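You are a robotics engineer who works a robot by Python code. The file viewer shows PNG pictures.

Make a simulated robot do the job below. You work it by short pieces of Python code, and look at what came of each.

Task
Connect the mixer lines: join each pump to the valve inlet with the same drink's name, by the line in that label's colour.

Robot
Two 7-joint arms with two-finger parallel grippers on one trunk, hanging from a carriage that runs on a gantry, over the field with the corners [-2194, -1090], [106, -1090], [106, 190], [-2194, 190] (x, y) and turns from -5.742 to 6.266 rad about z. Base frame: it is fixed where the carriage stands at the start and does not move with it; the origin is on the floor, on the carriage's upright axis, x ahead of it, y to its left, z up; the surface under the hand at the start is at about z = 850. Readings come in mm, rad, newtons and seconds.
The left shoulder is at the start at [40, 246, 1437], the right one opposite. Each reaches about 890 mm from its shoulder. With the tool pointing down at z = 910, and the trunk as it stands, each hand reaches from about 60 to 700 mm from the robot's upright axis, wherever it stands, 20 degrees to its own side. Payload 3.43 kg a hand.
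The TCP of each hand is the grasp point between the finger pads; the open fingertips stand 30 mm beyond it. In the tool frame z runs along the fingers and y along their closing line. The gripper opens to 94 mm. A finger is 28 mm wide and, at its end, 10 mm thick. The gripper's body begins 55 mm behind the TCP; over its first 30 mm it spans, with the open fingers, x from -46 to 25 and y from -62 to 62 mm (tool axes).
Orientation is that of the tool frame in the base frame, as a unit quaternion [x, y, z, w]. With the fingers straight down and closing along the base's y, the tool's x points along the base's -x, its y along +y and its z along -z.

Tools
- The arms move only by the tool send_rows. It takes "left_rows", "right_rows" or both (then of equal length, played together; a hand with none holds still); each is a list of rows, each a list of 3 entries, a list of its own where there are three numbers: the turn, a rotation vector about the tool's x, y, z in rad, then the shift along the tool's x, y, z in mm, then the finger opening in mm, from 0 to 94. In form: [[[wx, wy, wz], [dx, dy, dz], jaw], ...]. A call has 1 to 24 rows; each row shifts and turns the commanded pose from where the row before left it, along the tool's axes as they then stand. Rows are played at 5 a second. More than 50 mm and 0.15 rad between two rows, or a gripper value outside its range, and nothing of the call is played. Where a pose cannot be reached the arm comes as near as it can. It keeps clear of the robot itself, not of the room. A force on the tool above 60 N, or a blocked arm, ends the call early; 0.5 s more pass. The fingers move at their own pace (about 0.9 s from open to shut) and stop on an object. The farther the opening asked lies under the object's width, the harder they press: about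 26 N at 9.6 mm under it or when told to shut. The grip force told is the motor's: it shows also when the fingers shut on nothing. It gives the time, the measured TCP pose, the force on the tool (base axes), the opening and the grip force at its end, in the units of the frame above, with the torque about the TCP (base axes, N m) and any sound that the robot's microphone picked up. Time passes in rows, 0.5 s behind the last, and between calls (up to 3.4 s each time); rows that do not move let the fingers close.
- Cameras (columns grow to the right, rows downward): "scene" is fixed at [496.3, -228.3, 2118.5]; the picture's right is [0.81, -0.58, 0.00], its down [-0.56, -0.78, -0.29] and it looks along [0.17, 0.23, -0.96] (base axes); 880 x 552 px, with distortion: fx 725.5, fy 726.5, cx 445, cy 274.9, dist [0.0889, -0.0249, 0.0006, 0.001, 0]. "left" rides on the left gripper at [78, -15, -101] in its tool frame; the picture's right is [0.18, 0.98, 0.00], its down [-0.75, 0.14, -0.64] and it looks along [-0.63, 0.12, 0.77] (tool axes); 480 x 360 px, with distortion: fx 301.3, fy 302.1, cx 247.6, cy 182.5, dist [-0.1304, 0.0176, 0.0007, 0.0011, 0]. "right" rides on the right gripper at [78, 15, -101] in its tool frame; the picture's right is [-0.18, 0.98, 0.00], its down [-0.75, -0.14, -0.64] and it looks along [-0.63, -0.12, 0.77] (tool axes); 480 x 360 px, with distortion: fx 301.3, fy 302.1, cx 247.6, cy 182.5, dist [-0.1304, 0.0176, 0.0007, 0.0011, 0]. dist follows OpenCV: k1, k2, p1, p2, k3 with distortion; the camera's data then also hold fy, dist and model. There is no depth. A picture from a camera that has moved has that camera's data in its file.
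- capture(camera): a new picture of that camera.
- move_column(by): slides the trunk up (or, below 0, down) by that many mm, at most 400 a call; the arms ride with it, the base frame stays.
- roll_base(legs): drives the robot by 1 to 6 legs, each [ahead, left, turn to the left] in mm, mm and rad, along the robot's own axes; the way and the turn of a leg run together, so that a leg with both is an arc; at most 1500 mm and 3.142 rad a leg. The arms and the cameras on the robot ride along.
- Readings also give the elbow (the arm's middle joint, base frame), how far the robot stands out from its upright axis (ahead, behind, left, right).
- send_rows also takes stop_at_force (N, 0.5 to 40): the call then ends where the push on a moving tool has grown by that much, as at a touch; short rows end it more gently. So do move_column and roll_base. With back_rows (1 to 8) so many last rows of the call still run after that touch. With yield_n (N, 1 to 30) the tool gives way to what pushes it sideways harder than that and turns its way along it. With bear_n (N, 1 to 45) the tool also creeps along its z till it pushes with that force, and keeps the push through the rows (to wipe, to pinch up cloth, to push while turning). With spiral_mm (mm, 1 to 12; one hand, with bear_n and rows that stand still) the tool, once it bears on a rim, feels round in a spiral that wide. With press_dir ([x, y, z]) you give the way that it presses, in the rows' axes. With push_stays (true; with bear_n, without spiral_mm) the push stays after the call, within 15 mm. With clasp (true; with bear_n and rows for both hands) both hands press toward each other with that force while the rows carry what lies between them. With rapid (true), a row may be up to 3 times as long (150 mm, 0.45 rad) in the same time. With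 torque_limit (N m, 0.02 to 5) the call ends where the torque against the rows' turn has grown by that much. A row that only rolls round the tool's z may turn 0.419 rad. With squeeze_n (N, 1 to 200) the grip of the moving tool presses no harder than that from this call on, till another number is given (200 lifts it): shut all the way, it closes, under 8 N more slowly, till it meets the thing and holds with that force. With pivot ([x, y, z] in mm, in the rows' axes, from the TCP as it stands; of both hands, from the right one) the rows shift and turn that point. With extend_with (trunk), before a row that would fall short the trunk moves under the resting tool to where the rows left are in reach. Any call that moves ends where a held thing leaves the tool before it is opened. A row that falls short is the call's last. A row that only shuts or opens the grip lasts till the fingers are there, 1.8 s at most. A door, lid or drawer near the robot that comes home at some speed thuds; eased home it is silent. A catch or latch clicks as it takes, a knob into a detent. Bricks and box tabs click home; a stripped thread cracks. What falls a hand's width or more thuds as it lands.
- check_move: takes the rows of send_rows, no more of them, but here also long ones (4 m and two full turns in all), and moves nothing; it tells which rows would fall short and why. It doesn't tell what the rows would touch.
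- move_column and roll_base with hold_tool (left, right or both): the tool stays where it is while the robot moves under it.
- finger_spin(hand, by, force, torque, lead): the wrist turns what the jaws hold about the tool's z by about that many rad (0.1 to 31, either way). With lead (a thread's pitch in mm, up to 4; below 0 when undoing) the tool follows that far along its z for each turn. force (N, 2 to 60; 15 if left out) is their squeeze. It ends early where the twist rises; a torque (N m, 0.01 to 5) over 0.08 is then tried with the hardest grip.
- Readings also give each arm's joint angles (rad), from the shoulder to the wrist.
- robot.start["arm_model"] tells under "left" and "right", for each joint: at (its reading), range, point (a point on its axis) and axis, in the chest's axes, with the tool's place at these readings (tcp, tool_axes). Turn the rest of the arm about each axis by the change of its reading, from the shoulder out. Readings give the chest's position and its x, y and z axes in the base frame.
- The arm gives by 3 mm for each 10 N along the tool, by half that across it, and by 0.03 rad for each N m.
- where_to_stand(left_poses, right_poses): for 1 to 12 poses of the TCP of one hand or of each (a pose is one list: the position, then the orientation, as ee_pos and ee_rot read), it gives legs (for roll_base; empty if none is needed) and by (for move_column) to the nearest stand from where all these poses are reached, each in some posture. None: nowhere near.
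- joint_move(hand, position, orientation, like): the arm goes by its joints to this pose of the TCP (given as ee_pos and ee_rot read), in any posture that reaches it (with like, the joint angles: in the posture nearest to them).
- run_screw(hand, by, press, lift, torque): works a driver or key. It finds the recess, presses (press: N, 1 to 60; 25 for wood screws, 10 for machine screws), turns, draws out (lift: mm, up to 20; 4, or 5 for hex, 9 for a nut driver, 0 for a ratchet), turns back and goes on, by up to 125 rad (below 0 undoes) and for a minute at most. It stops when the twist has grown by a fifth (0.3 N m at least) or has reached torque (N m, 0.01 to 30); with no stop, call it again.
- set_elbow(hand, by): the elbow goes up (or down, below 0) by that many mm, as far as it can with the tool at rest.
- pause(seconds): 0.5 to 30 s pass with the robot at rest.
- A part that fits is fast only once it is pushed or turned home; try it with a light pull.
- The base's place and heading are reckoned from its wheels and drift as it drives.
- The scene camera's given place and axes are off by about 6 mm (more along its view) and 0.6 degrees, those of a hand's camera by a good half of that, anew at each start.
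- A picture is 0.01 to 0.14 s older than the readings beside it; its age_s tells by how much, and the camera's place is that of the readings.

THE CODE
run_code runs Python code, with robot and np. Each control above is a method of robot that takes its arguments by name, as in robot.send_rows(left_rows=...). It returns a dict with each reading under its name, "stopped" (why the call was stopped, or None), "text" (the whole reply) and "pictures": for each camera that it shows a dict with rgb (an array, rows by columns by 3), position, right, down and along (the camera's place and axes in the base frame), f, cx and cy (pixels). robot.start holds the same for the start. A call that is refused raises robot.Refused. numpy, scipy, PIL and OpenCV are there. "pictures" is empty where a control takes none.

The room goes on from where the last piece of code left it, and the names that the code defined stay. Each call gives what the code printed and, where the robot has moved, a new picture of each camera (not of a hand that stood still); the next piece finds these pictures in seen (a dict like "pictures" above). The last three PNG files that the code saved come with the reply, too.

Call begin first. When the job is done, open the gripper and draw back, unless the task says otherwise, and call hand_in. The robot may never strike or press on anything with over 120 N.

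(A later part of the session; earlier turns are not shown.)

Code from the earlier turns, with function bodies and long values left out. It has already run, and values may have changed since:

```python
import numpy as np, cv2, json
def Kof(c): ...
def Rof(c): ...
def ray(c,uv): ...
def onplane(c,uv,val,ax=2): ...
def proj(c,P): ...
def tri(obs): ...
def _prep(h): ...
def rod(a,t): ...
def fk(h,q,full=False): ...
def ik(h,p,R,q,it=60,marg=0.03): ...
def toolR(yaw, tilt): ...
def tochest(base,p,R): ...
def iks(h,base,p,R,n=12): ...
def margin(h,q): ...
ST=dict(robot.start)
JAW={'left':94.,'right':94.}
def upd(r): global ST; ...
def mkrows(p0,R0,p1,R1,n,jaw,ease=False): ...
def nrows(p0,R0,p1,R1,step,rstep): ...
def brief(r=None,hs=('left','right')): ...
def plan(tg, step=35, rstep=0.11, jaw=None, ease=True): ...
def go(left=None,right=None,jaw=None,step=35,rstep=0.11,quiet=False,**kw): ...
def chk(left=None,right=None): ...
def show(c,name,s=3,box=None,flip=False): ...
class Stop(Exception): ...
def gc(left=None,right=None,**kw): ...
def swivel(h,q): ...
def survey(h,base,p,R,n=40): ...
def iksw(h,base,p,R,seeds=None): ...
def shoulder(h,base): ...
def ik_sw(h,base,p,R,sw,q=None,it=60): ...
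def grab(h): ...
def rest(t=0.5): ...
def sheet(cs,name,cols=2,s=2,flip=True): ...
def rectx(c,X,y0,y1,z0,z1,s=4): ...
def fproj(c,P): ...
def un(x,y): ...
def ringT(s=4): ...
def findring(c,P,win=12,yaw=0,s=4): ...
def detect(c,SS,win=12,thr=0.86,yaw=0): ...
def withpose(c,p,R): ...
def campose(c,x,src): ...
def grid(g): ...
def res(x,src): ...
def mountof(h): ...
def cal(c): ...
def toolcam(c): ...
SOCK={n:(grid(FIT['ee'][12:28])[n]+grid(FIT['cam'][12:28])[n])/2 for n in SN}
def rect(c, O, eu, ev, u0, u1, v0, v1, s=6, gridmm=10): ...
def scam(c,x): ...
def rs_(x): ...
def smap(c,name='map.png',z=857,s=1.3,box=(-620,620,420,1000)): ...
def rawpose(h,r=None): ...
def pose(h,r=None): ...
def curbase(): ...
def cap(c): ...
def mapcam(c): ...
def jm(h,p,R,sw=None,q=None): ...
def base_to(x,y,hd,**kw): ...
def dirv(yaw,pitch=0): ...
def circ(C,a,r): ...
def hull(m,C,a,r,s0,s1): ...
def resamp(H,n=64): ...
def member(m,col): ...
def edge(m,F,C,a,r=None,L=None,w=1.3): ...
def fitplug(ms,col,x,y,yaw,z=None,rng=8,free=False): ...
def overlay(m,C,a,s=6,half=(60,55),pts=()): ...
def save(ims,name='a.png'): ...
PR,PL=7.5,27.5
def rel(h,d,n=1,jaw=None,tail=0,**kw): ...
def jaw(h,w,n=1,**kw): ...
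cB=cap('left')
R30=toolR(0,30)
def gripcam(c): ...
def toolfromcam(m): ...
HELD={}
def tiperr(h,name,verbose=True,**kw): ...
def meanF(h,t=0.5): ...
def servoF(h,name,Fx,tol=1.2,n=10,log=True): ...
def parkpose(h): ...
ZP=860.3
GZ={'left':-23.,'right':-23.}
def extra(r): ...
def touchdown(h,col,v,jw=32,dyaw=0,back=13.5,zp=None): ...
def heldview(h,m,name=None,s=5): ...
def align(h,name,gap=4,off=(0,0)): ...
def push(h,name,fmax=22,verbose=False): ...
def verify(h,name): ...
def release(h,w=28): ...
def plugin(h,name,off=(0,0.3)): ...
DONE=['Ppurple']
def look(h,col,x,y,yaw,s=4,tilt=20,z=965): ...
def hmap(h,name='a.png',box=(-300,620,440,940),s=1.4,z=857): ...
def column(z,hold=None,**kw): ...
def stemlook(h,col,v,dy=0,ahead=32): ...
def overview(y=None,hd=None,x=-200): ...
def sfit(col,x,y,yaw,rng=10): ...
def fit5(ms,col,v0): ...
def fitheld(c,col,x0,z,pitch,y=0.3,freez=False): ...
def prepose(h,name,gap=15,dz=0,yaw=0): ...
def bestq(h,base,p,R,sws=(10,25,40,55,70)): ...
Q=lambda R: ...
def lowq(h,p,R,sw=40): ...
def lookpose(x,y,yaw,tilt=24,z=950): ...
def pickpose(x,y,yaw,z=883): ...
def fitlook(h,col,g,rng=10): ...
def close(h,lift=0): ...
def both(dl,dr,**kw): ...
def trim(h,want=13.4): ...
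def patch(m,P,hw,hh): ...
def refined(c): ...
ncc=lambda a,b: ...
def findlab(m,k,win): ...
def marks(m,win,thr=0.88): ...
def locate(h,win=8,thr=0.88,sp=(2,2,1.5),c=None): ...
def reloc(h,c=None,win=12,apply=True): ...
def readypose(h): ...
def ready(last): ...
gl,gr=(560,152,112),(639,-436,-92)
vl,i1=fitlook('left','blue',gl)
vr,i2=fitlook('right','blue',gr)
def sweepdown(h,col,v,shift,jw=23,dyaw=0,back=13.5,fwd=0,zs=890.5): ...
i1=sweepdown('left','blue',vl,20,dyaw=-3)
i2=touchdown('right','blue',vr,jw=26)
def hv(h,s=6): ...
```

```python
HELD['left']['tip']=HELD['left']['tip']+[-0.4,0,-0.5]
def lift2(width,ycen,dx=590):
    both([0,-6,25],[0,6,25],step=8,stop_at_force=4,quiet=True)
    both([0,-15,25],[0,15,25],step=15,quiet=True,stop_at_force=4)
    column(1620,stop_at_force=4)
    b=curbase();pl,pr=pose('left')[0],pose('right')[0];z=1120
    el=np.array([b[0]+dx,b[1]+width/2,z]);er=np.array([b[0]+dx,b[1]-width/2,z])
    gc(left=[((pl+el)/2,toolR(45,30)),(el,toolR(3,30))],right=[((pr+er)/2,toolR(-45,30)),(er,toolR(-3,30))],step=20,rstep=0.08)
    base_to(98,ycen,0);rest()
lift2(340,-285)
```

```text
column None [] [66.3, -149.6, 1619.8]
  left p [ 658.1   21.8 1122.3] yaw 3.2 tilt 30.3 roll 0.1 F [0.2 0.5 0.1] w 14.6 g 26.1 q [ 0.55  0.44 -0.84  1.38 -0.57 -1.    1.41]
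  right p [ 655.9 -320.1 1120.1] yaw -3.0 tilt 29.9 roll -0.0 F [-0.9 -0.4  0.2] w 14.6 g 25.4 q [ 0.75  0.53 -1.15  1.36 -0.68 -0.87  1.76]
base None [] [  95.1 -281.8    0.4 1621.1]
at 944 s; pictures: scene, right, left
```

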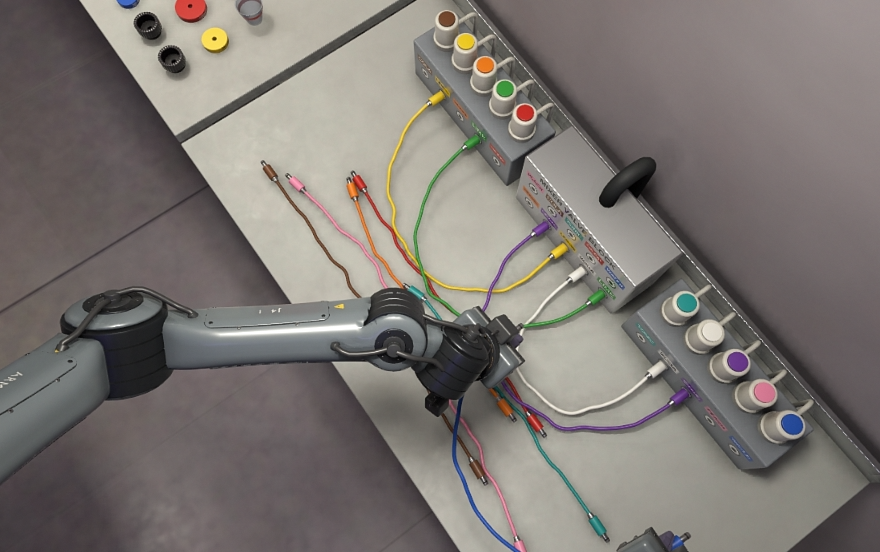

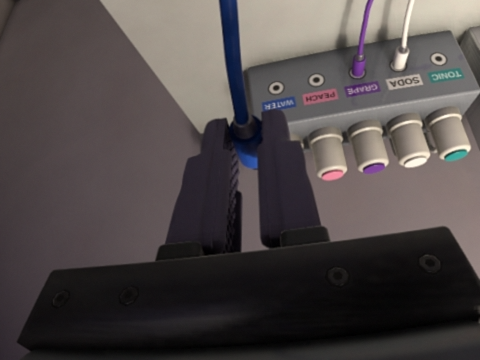

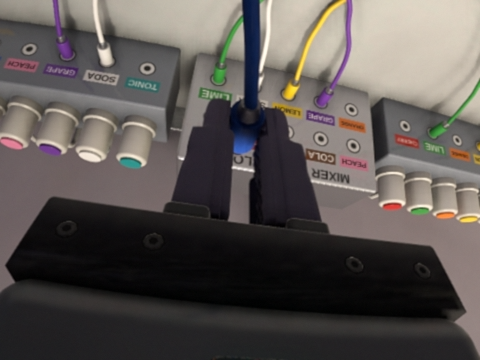

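```python
def first(h,name,oname,hd=20,cz=1450,zw=1125,ygap=0):
    o='right' if h=='left' else 'left';s=1 if h=='left' else -1
    ph=(np.array([790,SOCK[name][1],1120]),toolR(0,30));po=(np.array([745,SOCK[oname][1]-s*ygap,zw]),toolR(0,30))
    gc(**{h:ph,o:po},step=22,quiet=True)
    column(cz,'both');b=curbase()
    base_to(b[0],b[1],-s*hd,hold_tool='both')
    gc(**{h:[prepose(h,name,25,110),prepose(h,name,14)]},step=20);rest()
    return tiperr(h,name,win=12)
def second(h,name,hd=20):
    o='right' if h=='left' else 'left';s=1 if h=='left' else -1
    b=curbase();p,R=pose(o);gc(**{o:(np.array([740,p[1]-s*70,1110]),R)},quiet=True)
    base_to(b[0],b[1],-s*hd,hold_tool=h)
    gc(**{h:[prepose(h,name,30,1110-SOCK[name][2]-23),prepose(h,name,18,70),prepose(h,name,14)]},step=20);rest()
    return tiperr(h,name,win=12)
first('left','Vblue','Pblue')
plugin('left','Vblue',off=(-0.1,0.5))
```

```text
column None [] [96.6, -282.5, 1449.8]
base None [] [  96.1 -282.6  -20.8 1447.8]
  left p [ 870.2 -124.7  984. ] yaw -0.5 tilt 29.8 roll 0.0 F [-1.1 -0.2  0.5] w 14.6 g 25.8 q [ 0.67  0.59 -0.54  0.99 -0.67 -0.81  1.31]
  tip-socket [-11.7  -1.1   0.5] axis yaw -0.3 pitch -0.2 rings 14 corr [ 0.5 -0.3 -0.5] rms 0.07
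  aligned [-4.9 -0.3  0.6] rings 13
  depth/force -3.3/0 -1.2/-0 0.9/-0 1.9/1 3.5/4 5.9/4 7.4/8 8.4/10 8.7/12 9.0/13 9.6/15 12.1/15 12.1/17 12.1/20 12.1/22 snap False e [12.1 -0.2  0.3] F [-22.27   0.9    4.93]
Vblue NOT DONE 8
at 974 s; pictures: scene, right, left, a.png
```

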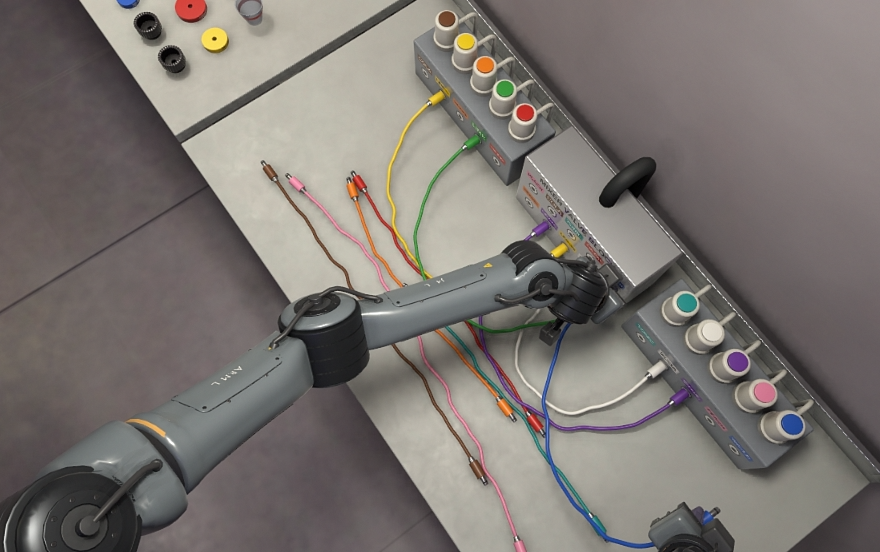

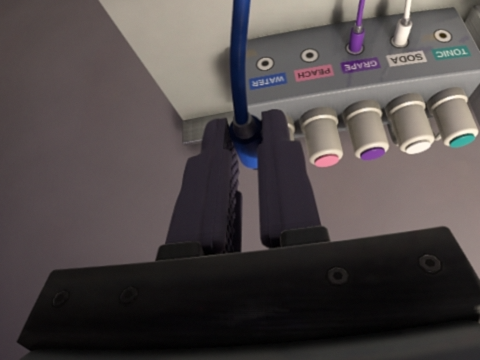

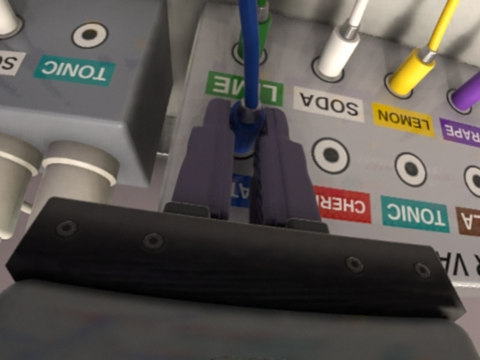

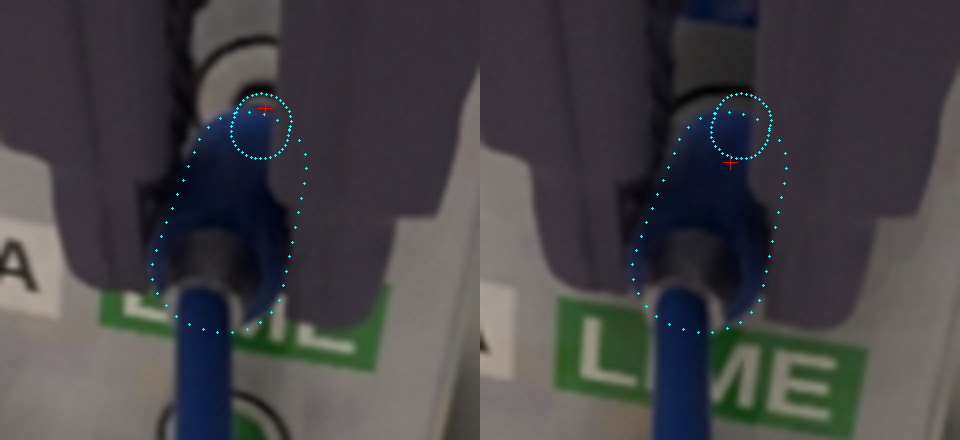

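```python
F=servoF('left','Vblue',0,log=False);e,m,n=tiperr('left','Vblue');print(F)
jaw('left',21,3);rest();c,m0,n=locate('left')
def seated(m,name,col):
    # depth of a plug in a socket, from its body's outline
    F=cv2.GaussianBlur(member(m,col),(0,0),0.6);ds=np.arange(-3,6,0.1)
    sc=[edge(m,F,SOCK[name]-[PL/2+d,0,0],np.array([1.,0,0])) for d in ds];return round(ds[int(np.argmax(sc))],1),round(max(sc),2)
rel('left',(-3.5,0,0),3);rest();c,m1,n=locate('left');print('gap',seated(m1,'Vblue','blue'))
e1=tiperr('left','Vblue')[0]
jaw('left',0,3);print(ST['left_gripper_width'])
HELD['left']['tip']=HELD['left']['tip']+[e[0]-e1[0],0,0]
snap,e2,m=push('left','Vblue',fmax=20)
save([overlay(mm,SOCK['Vblue']-[PL/2+0.5,0,0],np.array([1.,0,0]),4) for mm in(m0,m1,m)])
```

```text
tip-socket [12.1 -0.2  0.4] axis yaw -0.0 pitch 0.2 rings 13 corr [-0.1 -0.5 -0.2] rms 0.08
[ 0.   -0.55  0.88]
gap (np.float64(1.0), 0.24)
  tip-socket [ 8.4 -0.6  1.9] axis yaw -0.0 pitch 0.1 rings 12 corr [ 0.1 -0.7  0.2] rms 0.08
14.5
  stopped: None ['heard: snap']
  depth/force 12.1/7 13.0/9 13.6/10 13.7/13 13.8/15 snap True e [13.8 -0.3  1.1] F [-15.24  -0.51   3.23]
at 994 s; pictures: scene, a.png
```

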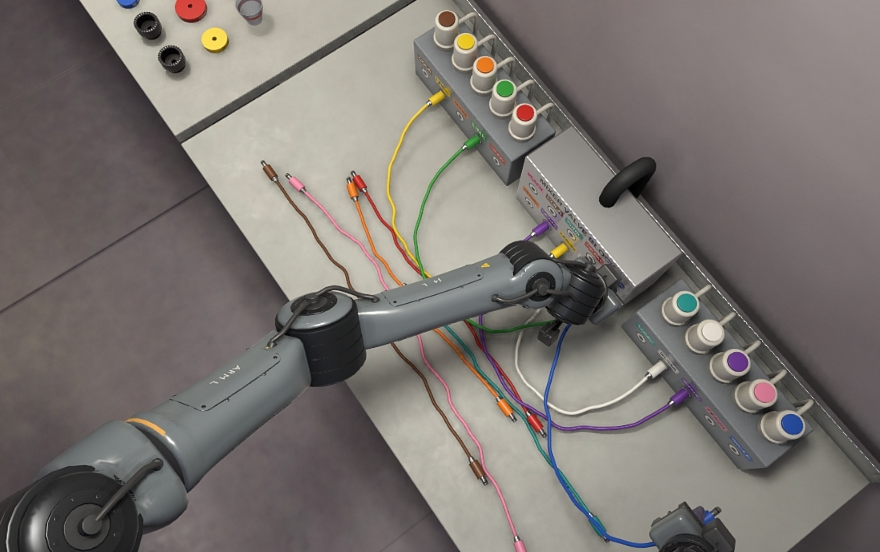

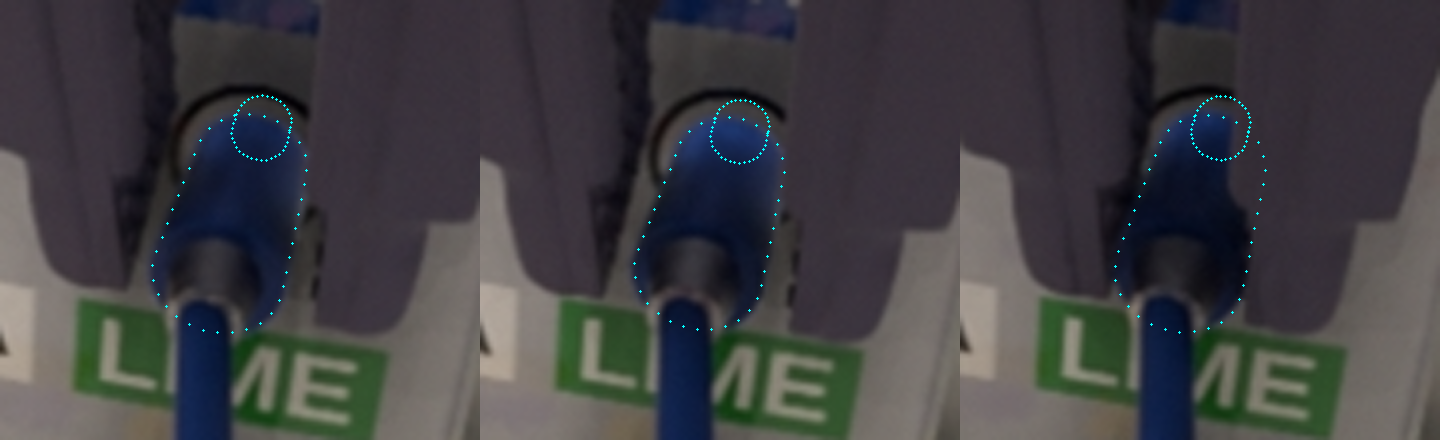

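```python
ok=verify('left','Vblue');print(ok)
if not ok: raise Stop('pull')
release('left');DONE.append('Vblue')
second('right','Pblue')
plugin('right','Pblue',off=(0,0.3))
```

```text
pull F [4.66 0.53 0.13] e [13.8 -0.3  1.2]
True
base None [] [  96.1 -283.6   20.  1448. ]
  right p [ 865.6 -446.3  924.9] yaw 0.1 tilt 30.1 roll 0.2 F [0.1 0.  0.6] w 14.6 g 26.0 q [ 0.8   0.58 -0.94  0.78 -0.57 -0.56  1.49]
  tip-socket [-14.    1.1   1.2] axis yaw 0.2 pitch 0.1 rings 4 corr [-0.4 -0.  -0.2] rms 0.06
  aligned [-3.5  0.3 -0.1] rings 4
  stopped: None ['heard: snap']
  depth/force -0.7/2 0.0/3 2.2/3 3.9/3 5.3/8 6.5/11 6.7/12 6.7/12 8.8/8 10.8/10 10.9/16 snap True e [10.9  0.2 -0.2] F [-16.39   0.93   4.66]
  pull F [ 3.87 -0.23  0.79] e [10.3  0.2  0.8]
Pblue OK 10
at 1047 s; pictures: scene, right, left, a.png
```

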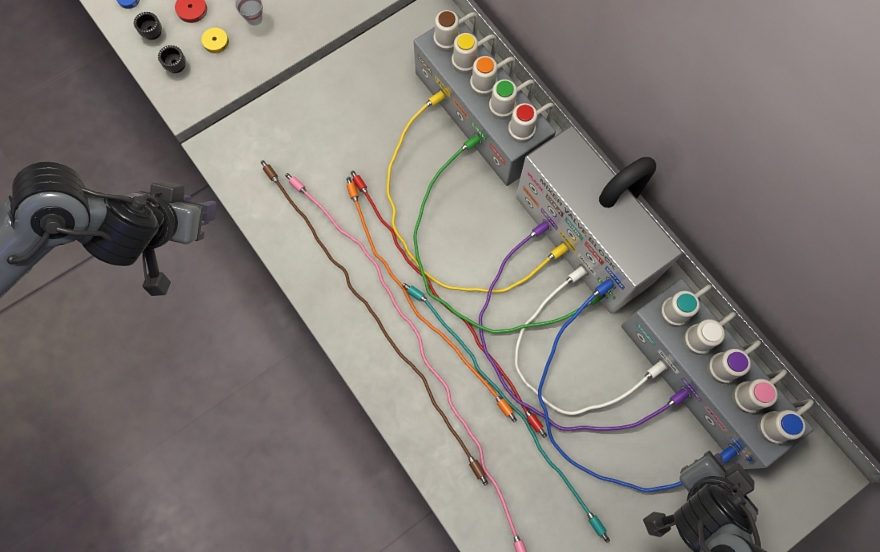

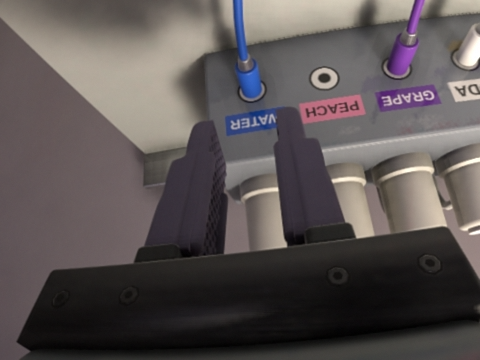

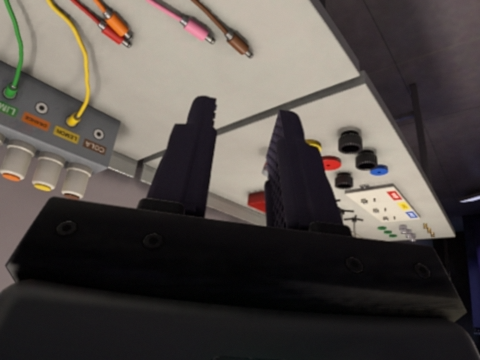

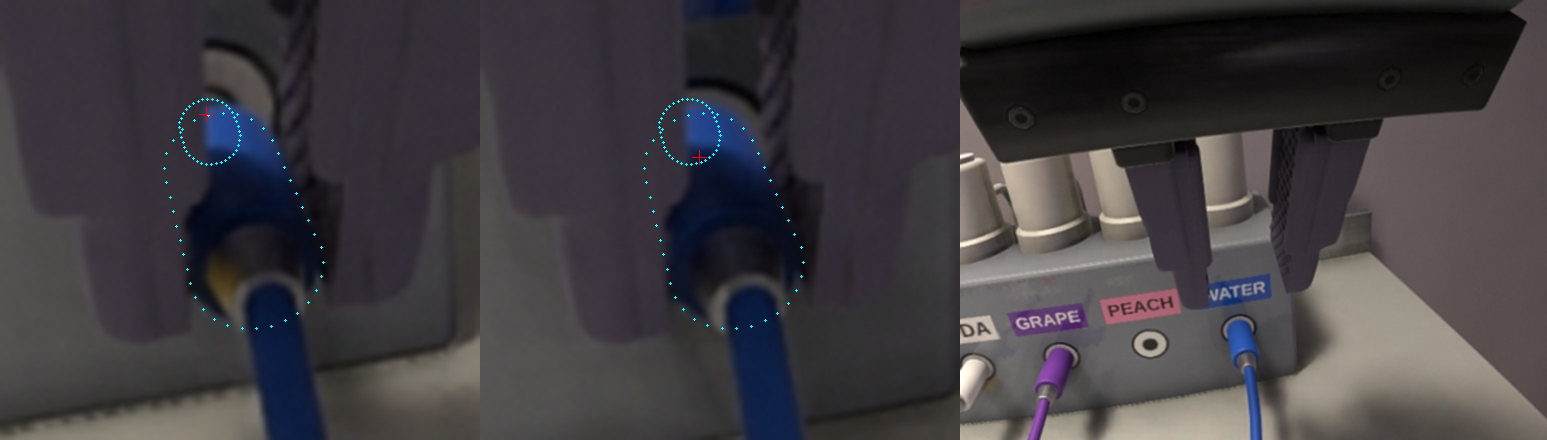

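```python
def repush(h,name):
    HELD[h]=dict(tip=np.array([43.5,0.6,-23.]),ax=np.array([1.,0,0]))
    gc(**{h:[prepose(h,name,15,60),prepose(h,name,-9,25)]},jaw=25,step=15,quiet=True,stop_at_force=5);rest()
    e,m,n=tiperr(h,name,verbose=False);rel(h,np.array([12.5,0,0])-e,8,stop_at_force=4);rest()
    e,m,n=tiperr(h,name,verbose=False)
    if np.hypot(e[1],e[2])>1.0: rel(h,np.r_[0,-e[1:]],2,stop_at_force=4);rest()
    jaw(h,0,3);F=meanF(h);e0,m0,n=tiperr(h,name,verbose=False);print(name,'gripped',ST[h+'_gripper_width'],np.round(e0,1),F);log=[]
    if not 13<ST[h+'_gripper_width']<16: raise Stop('width')
    for i in range(16):
        side=np.hypot(F[1],F[2]);r=rel(h,np.r_[0 if side>5 else 2.0,np.clip(0.2*F[1:]*(side>1.2),-1.5,1.5)],2);F=meanF(h)
        e,m,n=tiperr(h,name,verbose=False);log.append('%.1f/%.0f'%(e[0]-e0[0],-F[0]))
        if F[0]<-15:break
    print('  moved/force',' '.join(log))
    F=servoF(h,name,4.5,tol=1.5,log=False);e,m,n=tiperr(h,name,verbose=False);print('  pull',F,'moved %.1f'%(e[0]-e0[0]))
    servoF(h,name,0,log=False);return release(h)
c1=repush('right','Ppurple');c2=repush('right','Pwhite')
```

```text
Ppurple gripped 14.6 [11.5  0.6 -0.1] [-3.12 -1.75  2.88]
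  stopped: None ['right hand out of reach, approached as far as the arm can: row 1 (row 1: the arm is stretched; short by 3.0 mm and 0.0 rad)']
  stopped: None ['right hand out of reach, approached as far as the arm can: row 2 (row 2: the arm is stretched; short by 3.0 mm and 0.0 rad)']
  moved/force 0.1/4 0.3/11 0.1/10 0.2/11 0.3/8 0.3/10 0.3/10 0.3/6 0.3/6 0.4/4 0.3/11 0.3/7 0.4/12 0.4/11 0.3/8 0.3/10
  pull [ 3.15  0.27 -0.01] moved 0.3
  stopped: None ['right hand out of reach, approached as far as the arm can: row 3 (row 3: the arm is stretched; short by 4.0 mm and 0.0 rad)']
  stopped: None ['right hand out of reach, approached as far as the arm can: row 1 (row 1: the arm is stretched; short by 6.0 mm and 0.0 rad)']
Pwhite gripped 0.1 [ 6.7 -1.6 15.7] [-0.13 -0.02 -0.07]
Traceback (most recent call last):
  File "code98", line 17, in <module>
    c1=repush('right','Ppurple');c2=repush('right','Pwhite')
                                    ~~~~~~^^^^^^^^^^^^^^^^^^
  File "code98", line 9, in repush
    if not 13<ST[h+'_gripper_width']<16: raise Stop('width')
                                         ^^^^^^^^^^^^^^^^^^^
Stop: width
at 1103 s; pictures: scene, right
```

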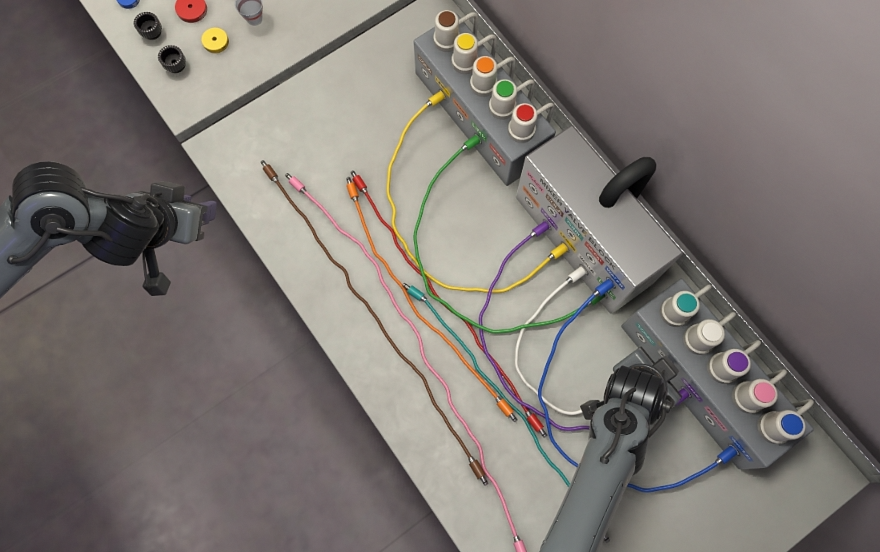

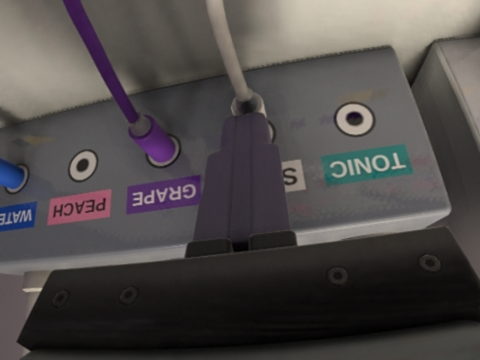

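```python
def rel(h,d,n=1,jaw=None,tail=0,**kw):
    if jaw is not None:JAW[h]=jaw
    p,R=pose(h);rows=[[[0,0,0],[float(v) for v in R.T@np.array(d,float)/n],float(JAW[h])]]*n+[[[0,0,0],[0,0,0],float(JAW[h])]]*tail
    r=upd(robot.send_rows(**{h+'_rows':rows},**kw));ex=extra(r)
    if r['stopped'] or ex: print('  stopped:',(r['stopped'] or '')[:32],ex)
    if any('out of reach' in l for l in ex): raise Stop('reach')
    return r
rel('right',(-70,0,90),5);brief()
b=curbase();base_to(b[0],-110,24,hold_tool='right');column(1400,'both');brief()
r=upd(robot.set_elbow(hand='right',by=50));brief(hs=('right',))
c2=repush('right','Pwhite')
```

```text
left p [ 435.3  312.9 1109.7] yaw 40.8 tilt 30.0 roll -0.1 F [-0.5  0.7 -0.2] w 28.6 g 0.0 q [ 0.36  0.93 -0.21  1.77 -1.38 -0.87  2.05]
  right p [ 814.6 -280.3 1030.9] yaw -0.1 tilt 29.8 roll 0.3 F [ 0.  -0.6 -0.6] w 0.1 g 20.3 q [ 0.53  0.16 -0.31  1.25 -0.   -1.29  0.62]
base None [] [  95.8 -108.8   24.2 1447.9]
column None [] [96.7, -110.1, 1400.2]
  left p [ 390.5  509.8 1108.9] yaw 44.9 tilt 30.1 roll -0.0 F [0.4 1.1 0.3] w 28.6 g 0.0 q [ 0.57  1.07 -0.41  1.82 -1.46 -0.73  2.25]
  right p [ 816.4 -280.2 1030.2] yaw 0.4 tilt 29.9 roll 0.4 F [-0.3 -0.5  0.2] w 0.1 g 20.0 q [ 0.3   0.19  0.33  1.6  -0.31 -1.42  0.39]
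  right p [ 816.7 -279.6 1031.1] yaw 0.4 tilt 30.1 roll 0.1 F [-0.3 -0.3  0.3] w 0.1 g 20.5 q [ 0.38  0.52  0.11  1.49 -1.14 -1.21  1.42]
Pwhite gripped 14.4 [11.5  0.3 -0.9] [-0.35 -1.25 -0.22]
  moved/force -0.0/2 0.2/10 0.8/11 0.9/17
  pull [ 5.19  0.03 -0.02] moved 0.8
at 1141 s; pictures: scene, right, left
```

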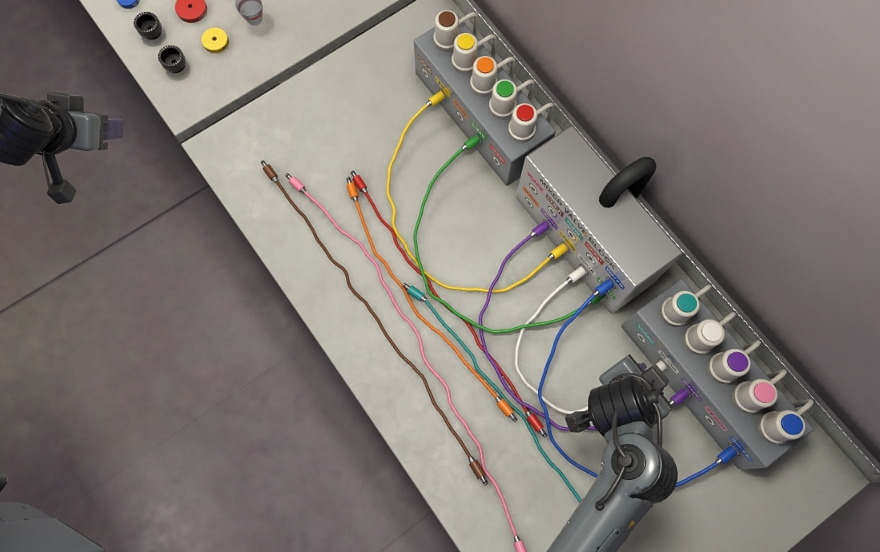

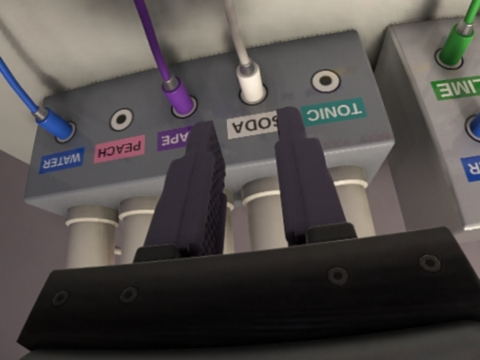

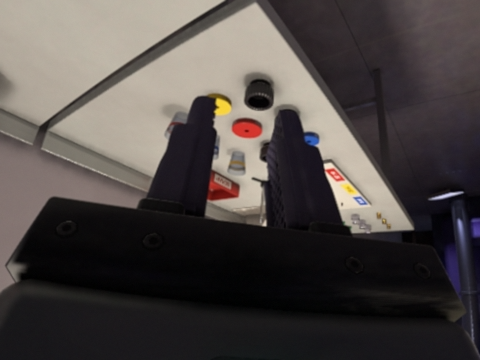

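```python
gc(right=([790,-260,1080],R30),quiet=True)
b=curbase();base_to(b[0],70,24)
c3=repush('right','Vwhite')
```

```text
base None [] [  95.4   73.4   24.  1399.6]
Vwhite gripped 14.1 [11.5 -0.2 -0.8] [ 0.19 -0.29  0.11]
  moved/force -0.0/5 -0.0/9 1.2/9 1.3/12 1.5/18
  pull [ 5.72  1.71 -0.25] moved 1.2
at 1176 s; pictures: scene, right, left
```

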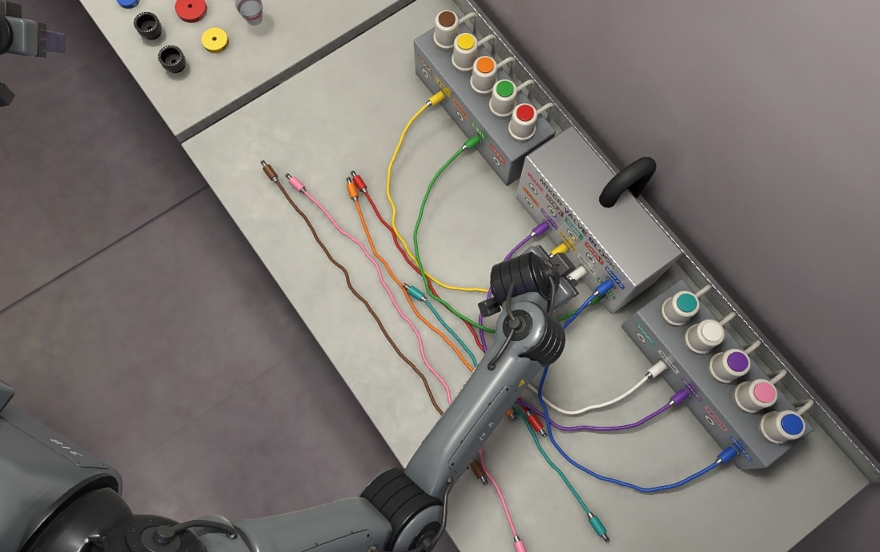

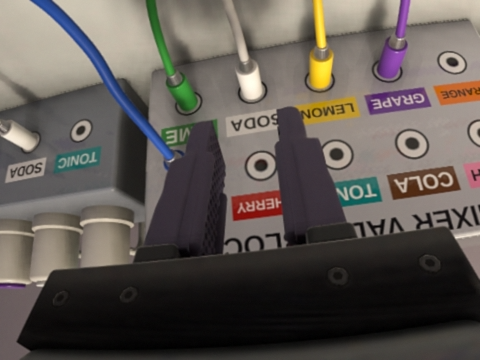

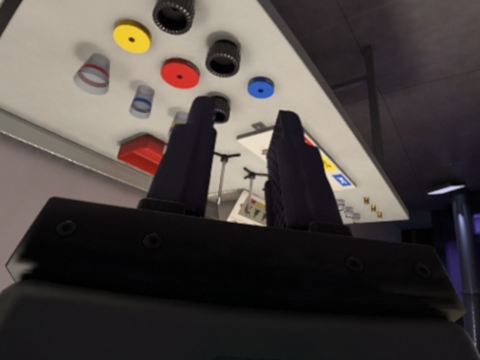

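```python
ready('right');sc_=overview(0,0)
smap(sc_,box=(-470,480,530,790),s=1.9);
```

```text
column None [] [95.5, 74.1, 1580.8]
left swivel 71 [ 0.61  0.74 -0.87  1.61 -1.06 -1.08  2.34]
right swivel 39 [ 0.23  0.48 -0.34  1.68 -0.62 -1.35  1.51]
base None [] [-201.8   -0.1   -0.1 1581.4]
at 1186 s; pictures: scene, right, left, map.png
```

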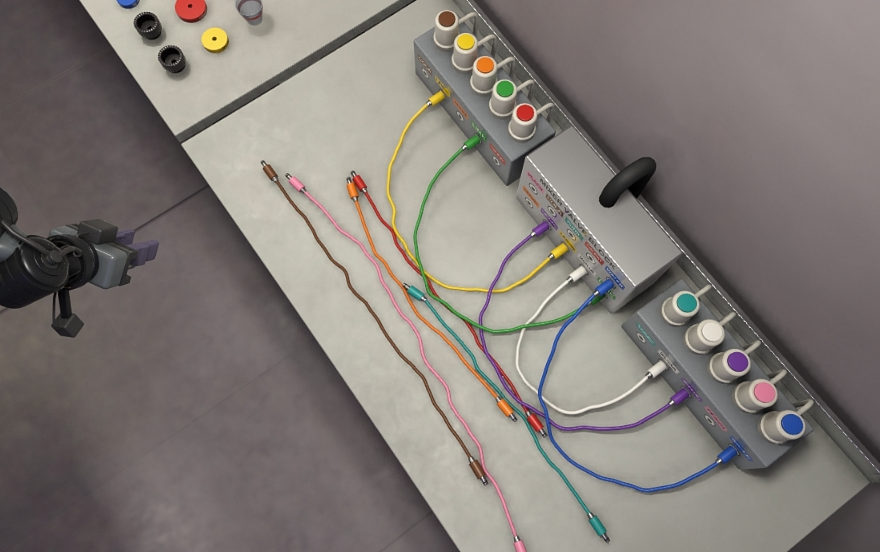

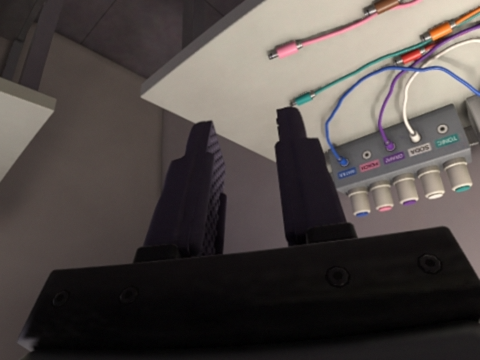

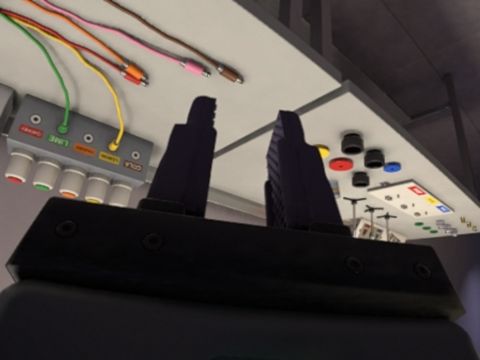

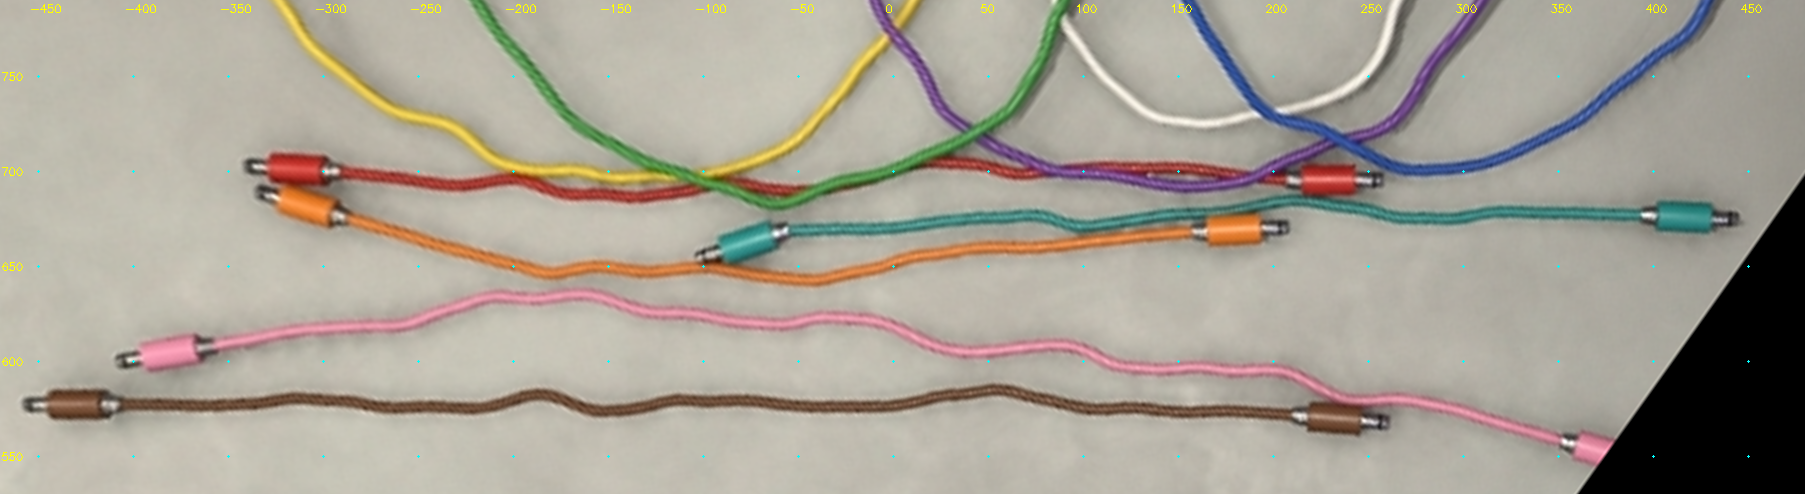

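```python
def fixposture():
    for h in('left','right'):
        sw=swivel(h,np.array(ST[h+'_joint angles']))
        if not 30<sw<57:
            p,R=readypose(h);jm(h,p,R,q=lowq(h,p,R,45))
fixposture()
base_to(100,30,0);column(1425)
gl,gr=(683,309,72),(669,-180,-88)
print(chk(left=[lookpose(*gl),pickpose(663,252,72)],right=[lookpose(*gr),pickpose(*gr),pickpose(645,-235,-90)])['text'])
gc(left=lookpose(675,280,72),right=lookpose(*gr),jaw=60);rest()
vl,i1=fitlook('left','orange',gl,rng=6);vr,i2=fitlook('right','orange',gr);save([i1,i2])
```

```text
left [ 0.29  0.54 -0.4   1.66 -0.82 -1.31  1.76] True 0.64
None []
  left p [ 338.2  300.1 1131.9] yaw 30.0 tilt 30.1 roll -0.1 F [-0.3 -0.4 -0.1] w 28.6 g 0.0 q [ 0.28  0.53 -0.39  1.66 -0.78 -1.31  1.71]
  swivel 44 [-52.9, 408.6, 1305.3]
base None [] [  97.9   29.5    0.1 1582.5]
column None [] [98.2, 29.7, 1424.4]
every row is in reach
  left p [664.2 248.5 950. ] yaw 71.8 tilt 24.1 roll -0.1 F [ 0.  -0.1  0.4] w 59.6 g 0.0 q [ 0.48  0.2  -0.49  1.28 -0.4  -1.67  2.02]
  right p [ 669.1 -146.8  947.6] yaw -88.1 tilt 24.2 roll 0.1 F [0.3 0.7 0.6] w 60.5 g 0.1 q [ 0.57  0.09 -0.59  1.12 -0.06 -1.75  2.05]
  left plug [680.2 306.9  73.1] 0.43
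  right plug [ 668.7 -181.4  -87.2] 0.48
at 1195 s; pictures: scene, right, left, a.png
```

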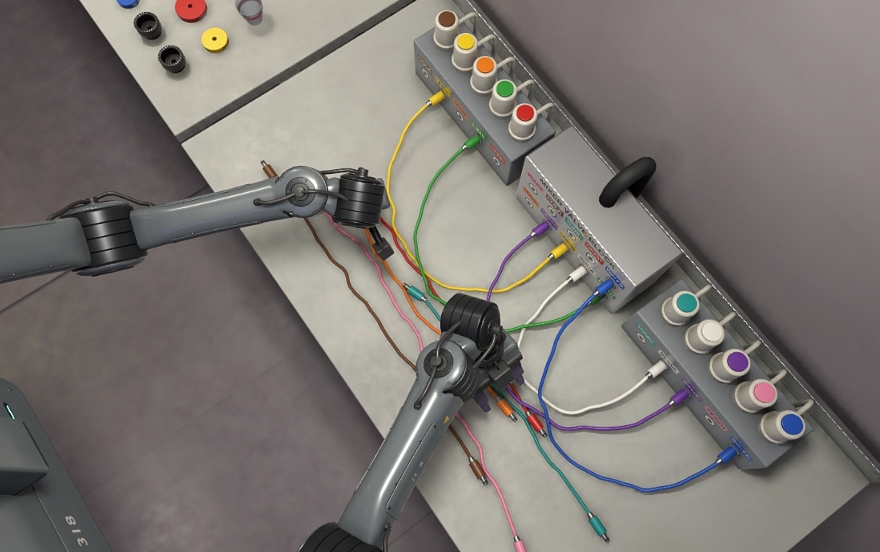

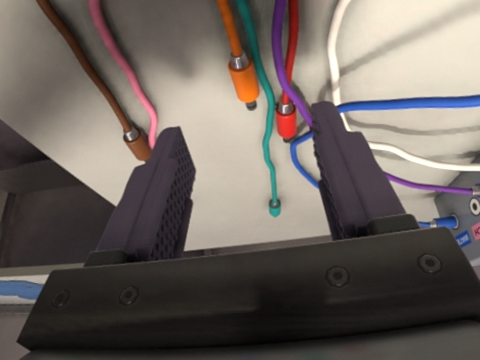

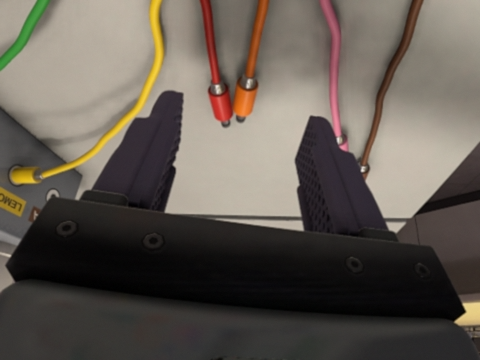

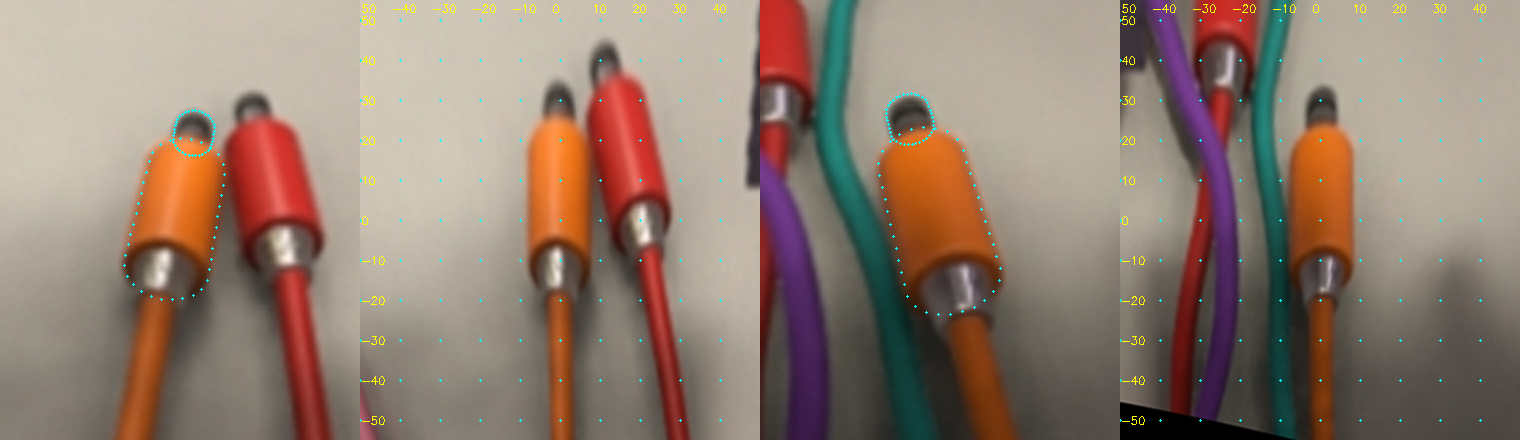

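```python
i2=sweepdown('right','orange',vr,-22,jw=21,back=15)
print(fitheld(HELD['right']['c'],'orange',14.5,-23,0,y=HELD['right']['w'][1]));save([i2])
```

```text
in hand frame [17.4 -0.5  0.1] 0.4
  stopped: stopped in row 13 (right hand):  []
  right p [ 645.5 -167.2  882.9] yaw -87.3 tilt 30.0 roll -0.0 F [0.8 0.4 0.6] w 21.4 g 0.0 q [ 0.55  0.13 -0.74  1.   -0.   -1.63  2.09]
  at touch [15.4  2.4 -3.7] 0.36
(array([15.02,  2.44, -3.41,  2.1 ]), np.float64(0.3743767738342285))
at 1206 s; pictures: scene, right, a.png
```

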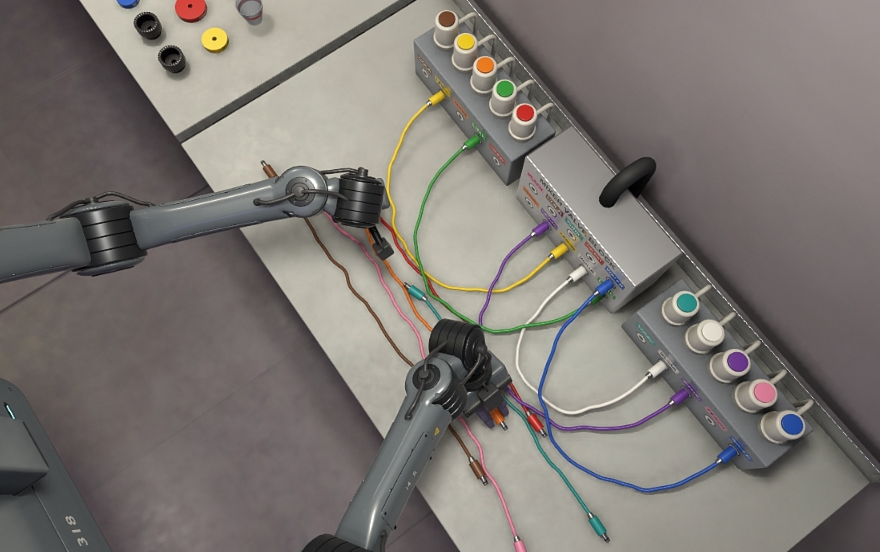

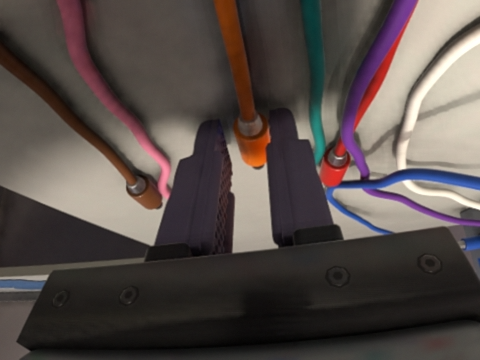

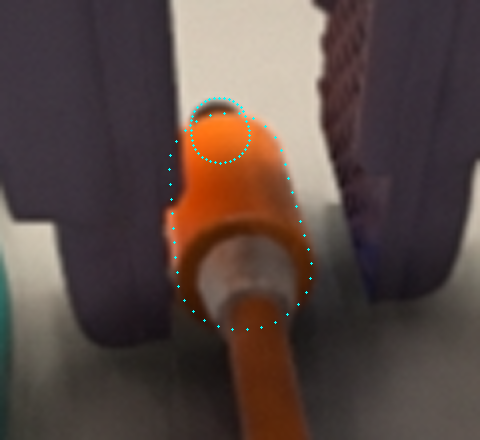

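```python
close('right');rel('right',(0,0,8),2);rel('right',(0,-60,0),10,stop_at_force=3)
gc(left=lookpose(663,250,72),quiet=True);rest()
vl,i1=fitlook('left','orange',(663,250,72),rng=12);save([i1,cv2.resize(hv('right'),None,fx=440/540,fy=440/540)])
```

```text
right width 14.5 grip 25.7
  left plug [659.4 250.2  74.4] 0.44
at 1212 s; pictures: scene, right, left, a.png
```

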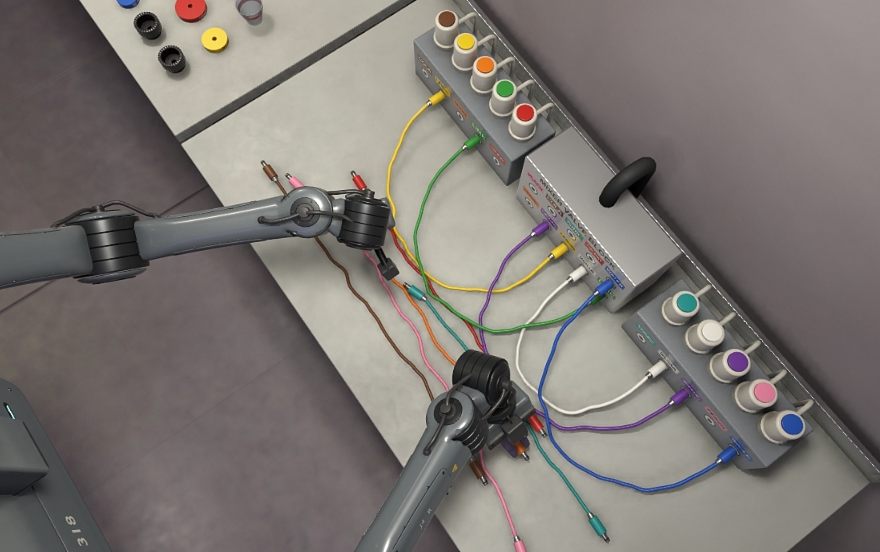

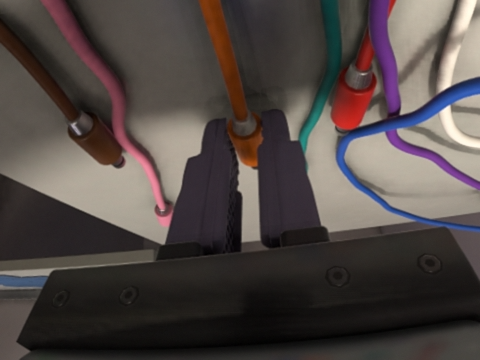

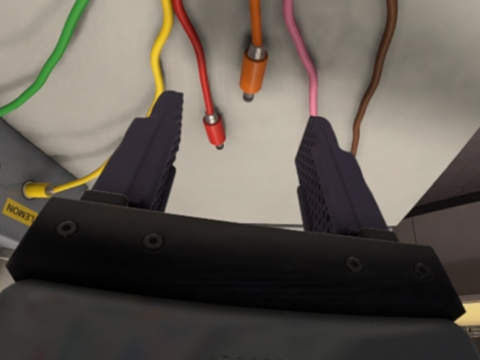

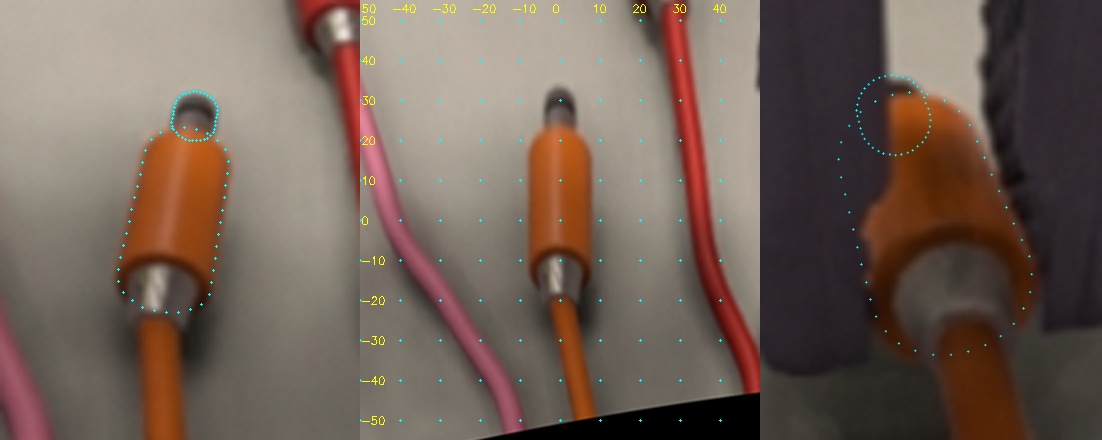

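```python
HELD['right']['tip'][0]=41.9
i1=touchdown('left','orange',vl,jw=24,back=15.5);trim('left',15)
close('left');save([hv('left'),hv('right')])
lift2(260,185)
```

```text
in hand frame [12.1  0.8  0.3] 0.4
  stopped: stopped in row 9 (left hand): th []
  left p [653.9 234.9 883.7] yaw 74.3 tilt 29.9 roll -0.0 F [0.2 0.  0.5] w 23.7 g 0.1 q [ 0.55  0.2  -0.77  1.07 -0.26 -1.54  2.15]
  at touch [15.1  0.1 -0.2] 0.36
  left width 14.3 grip 25.8
column None [] [97.2, 29.2, 1619.3]
  left p [ 686.9  159.2 1120.7] yaw 3.1 tilt 29.8 roll 0.0 F [0.2 0.2 0.2] w 14.3 g 26.2 q [ 0.65  0.41 -1.    1.34 -0.61 -1.    1.59]
  right p [ 687.3 -100.9 1118.6] yaw -3.2 tilt 30.0 roll 0.0 F [-0.7 -0.4  0.3] w 14.5 g 25.8 q [ 0.55  0.37 -0.86  1.36 -0.51 -1.05  1.38]
base None [] [  99.   186.3    0.2 1621.3]
at 1242 s; pictures: scene, right, left, a.png
```

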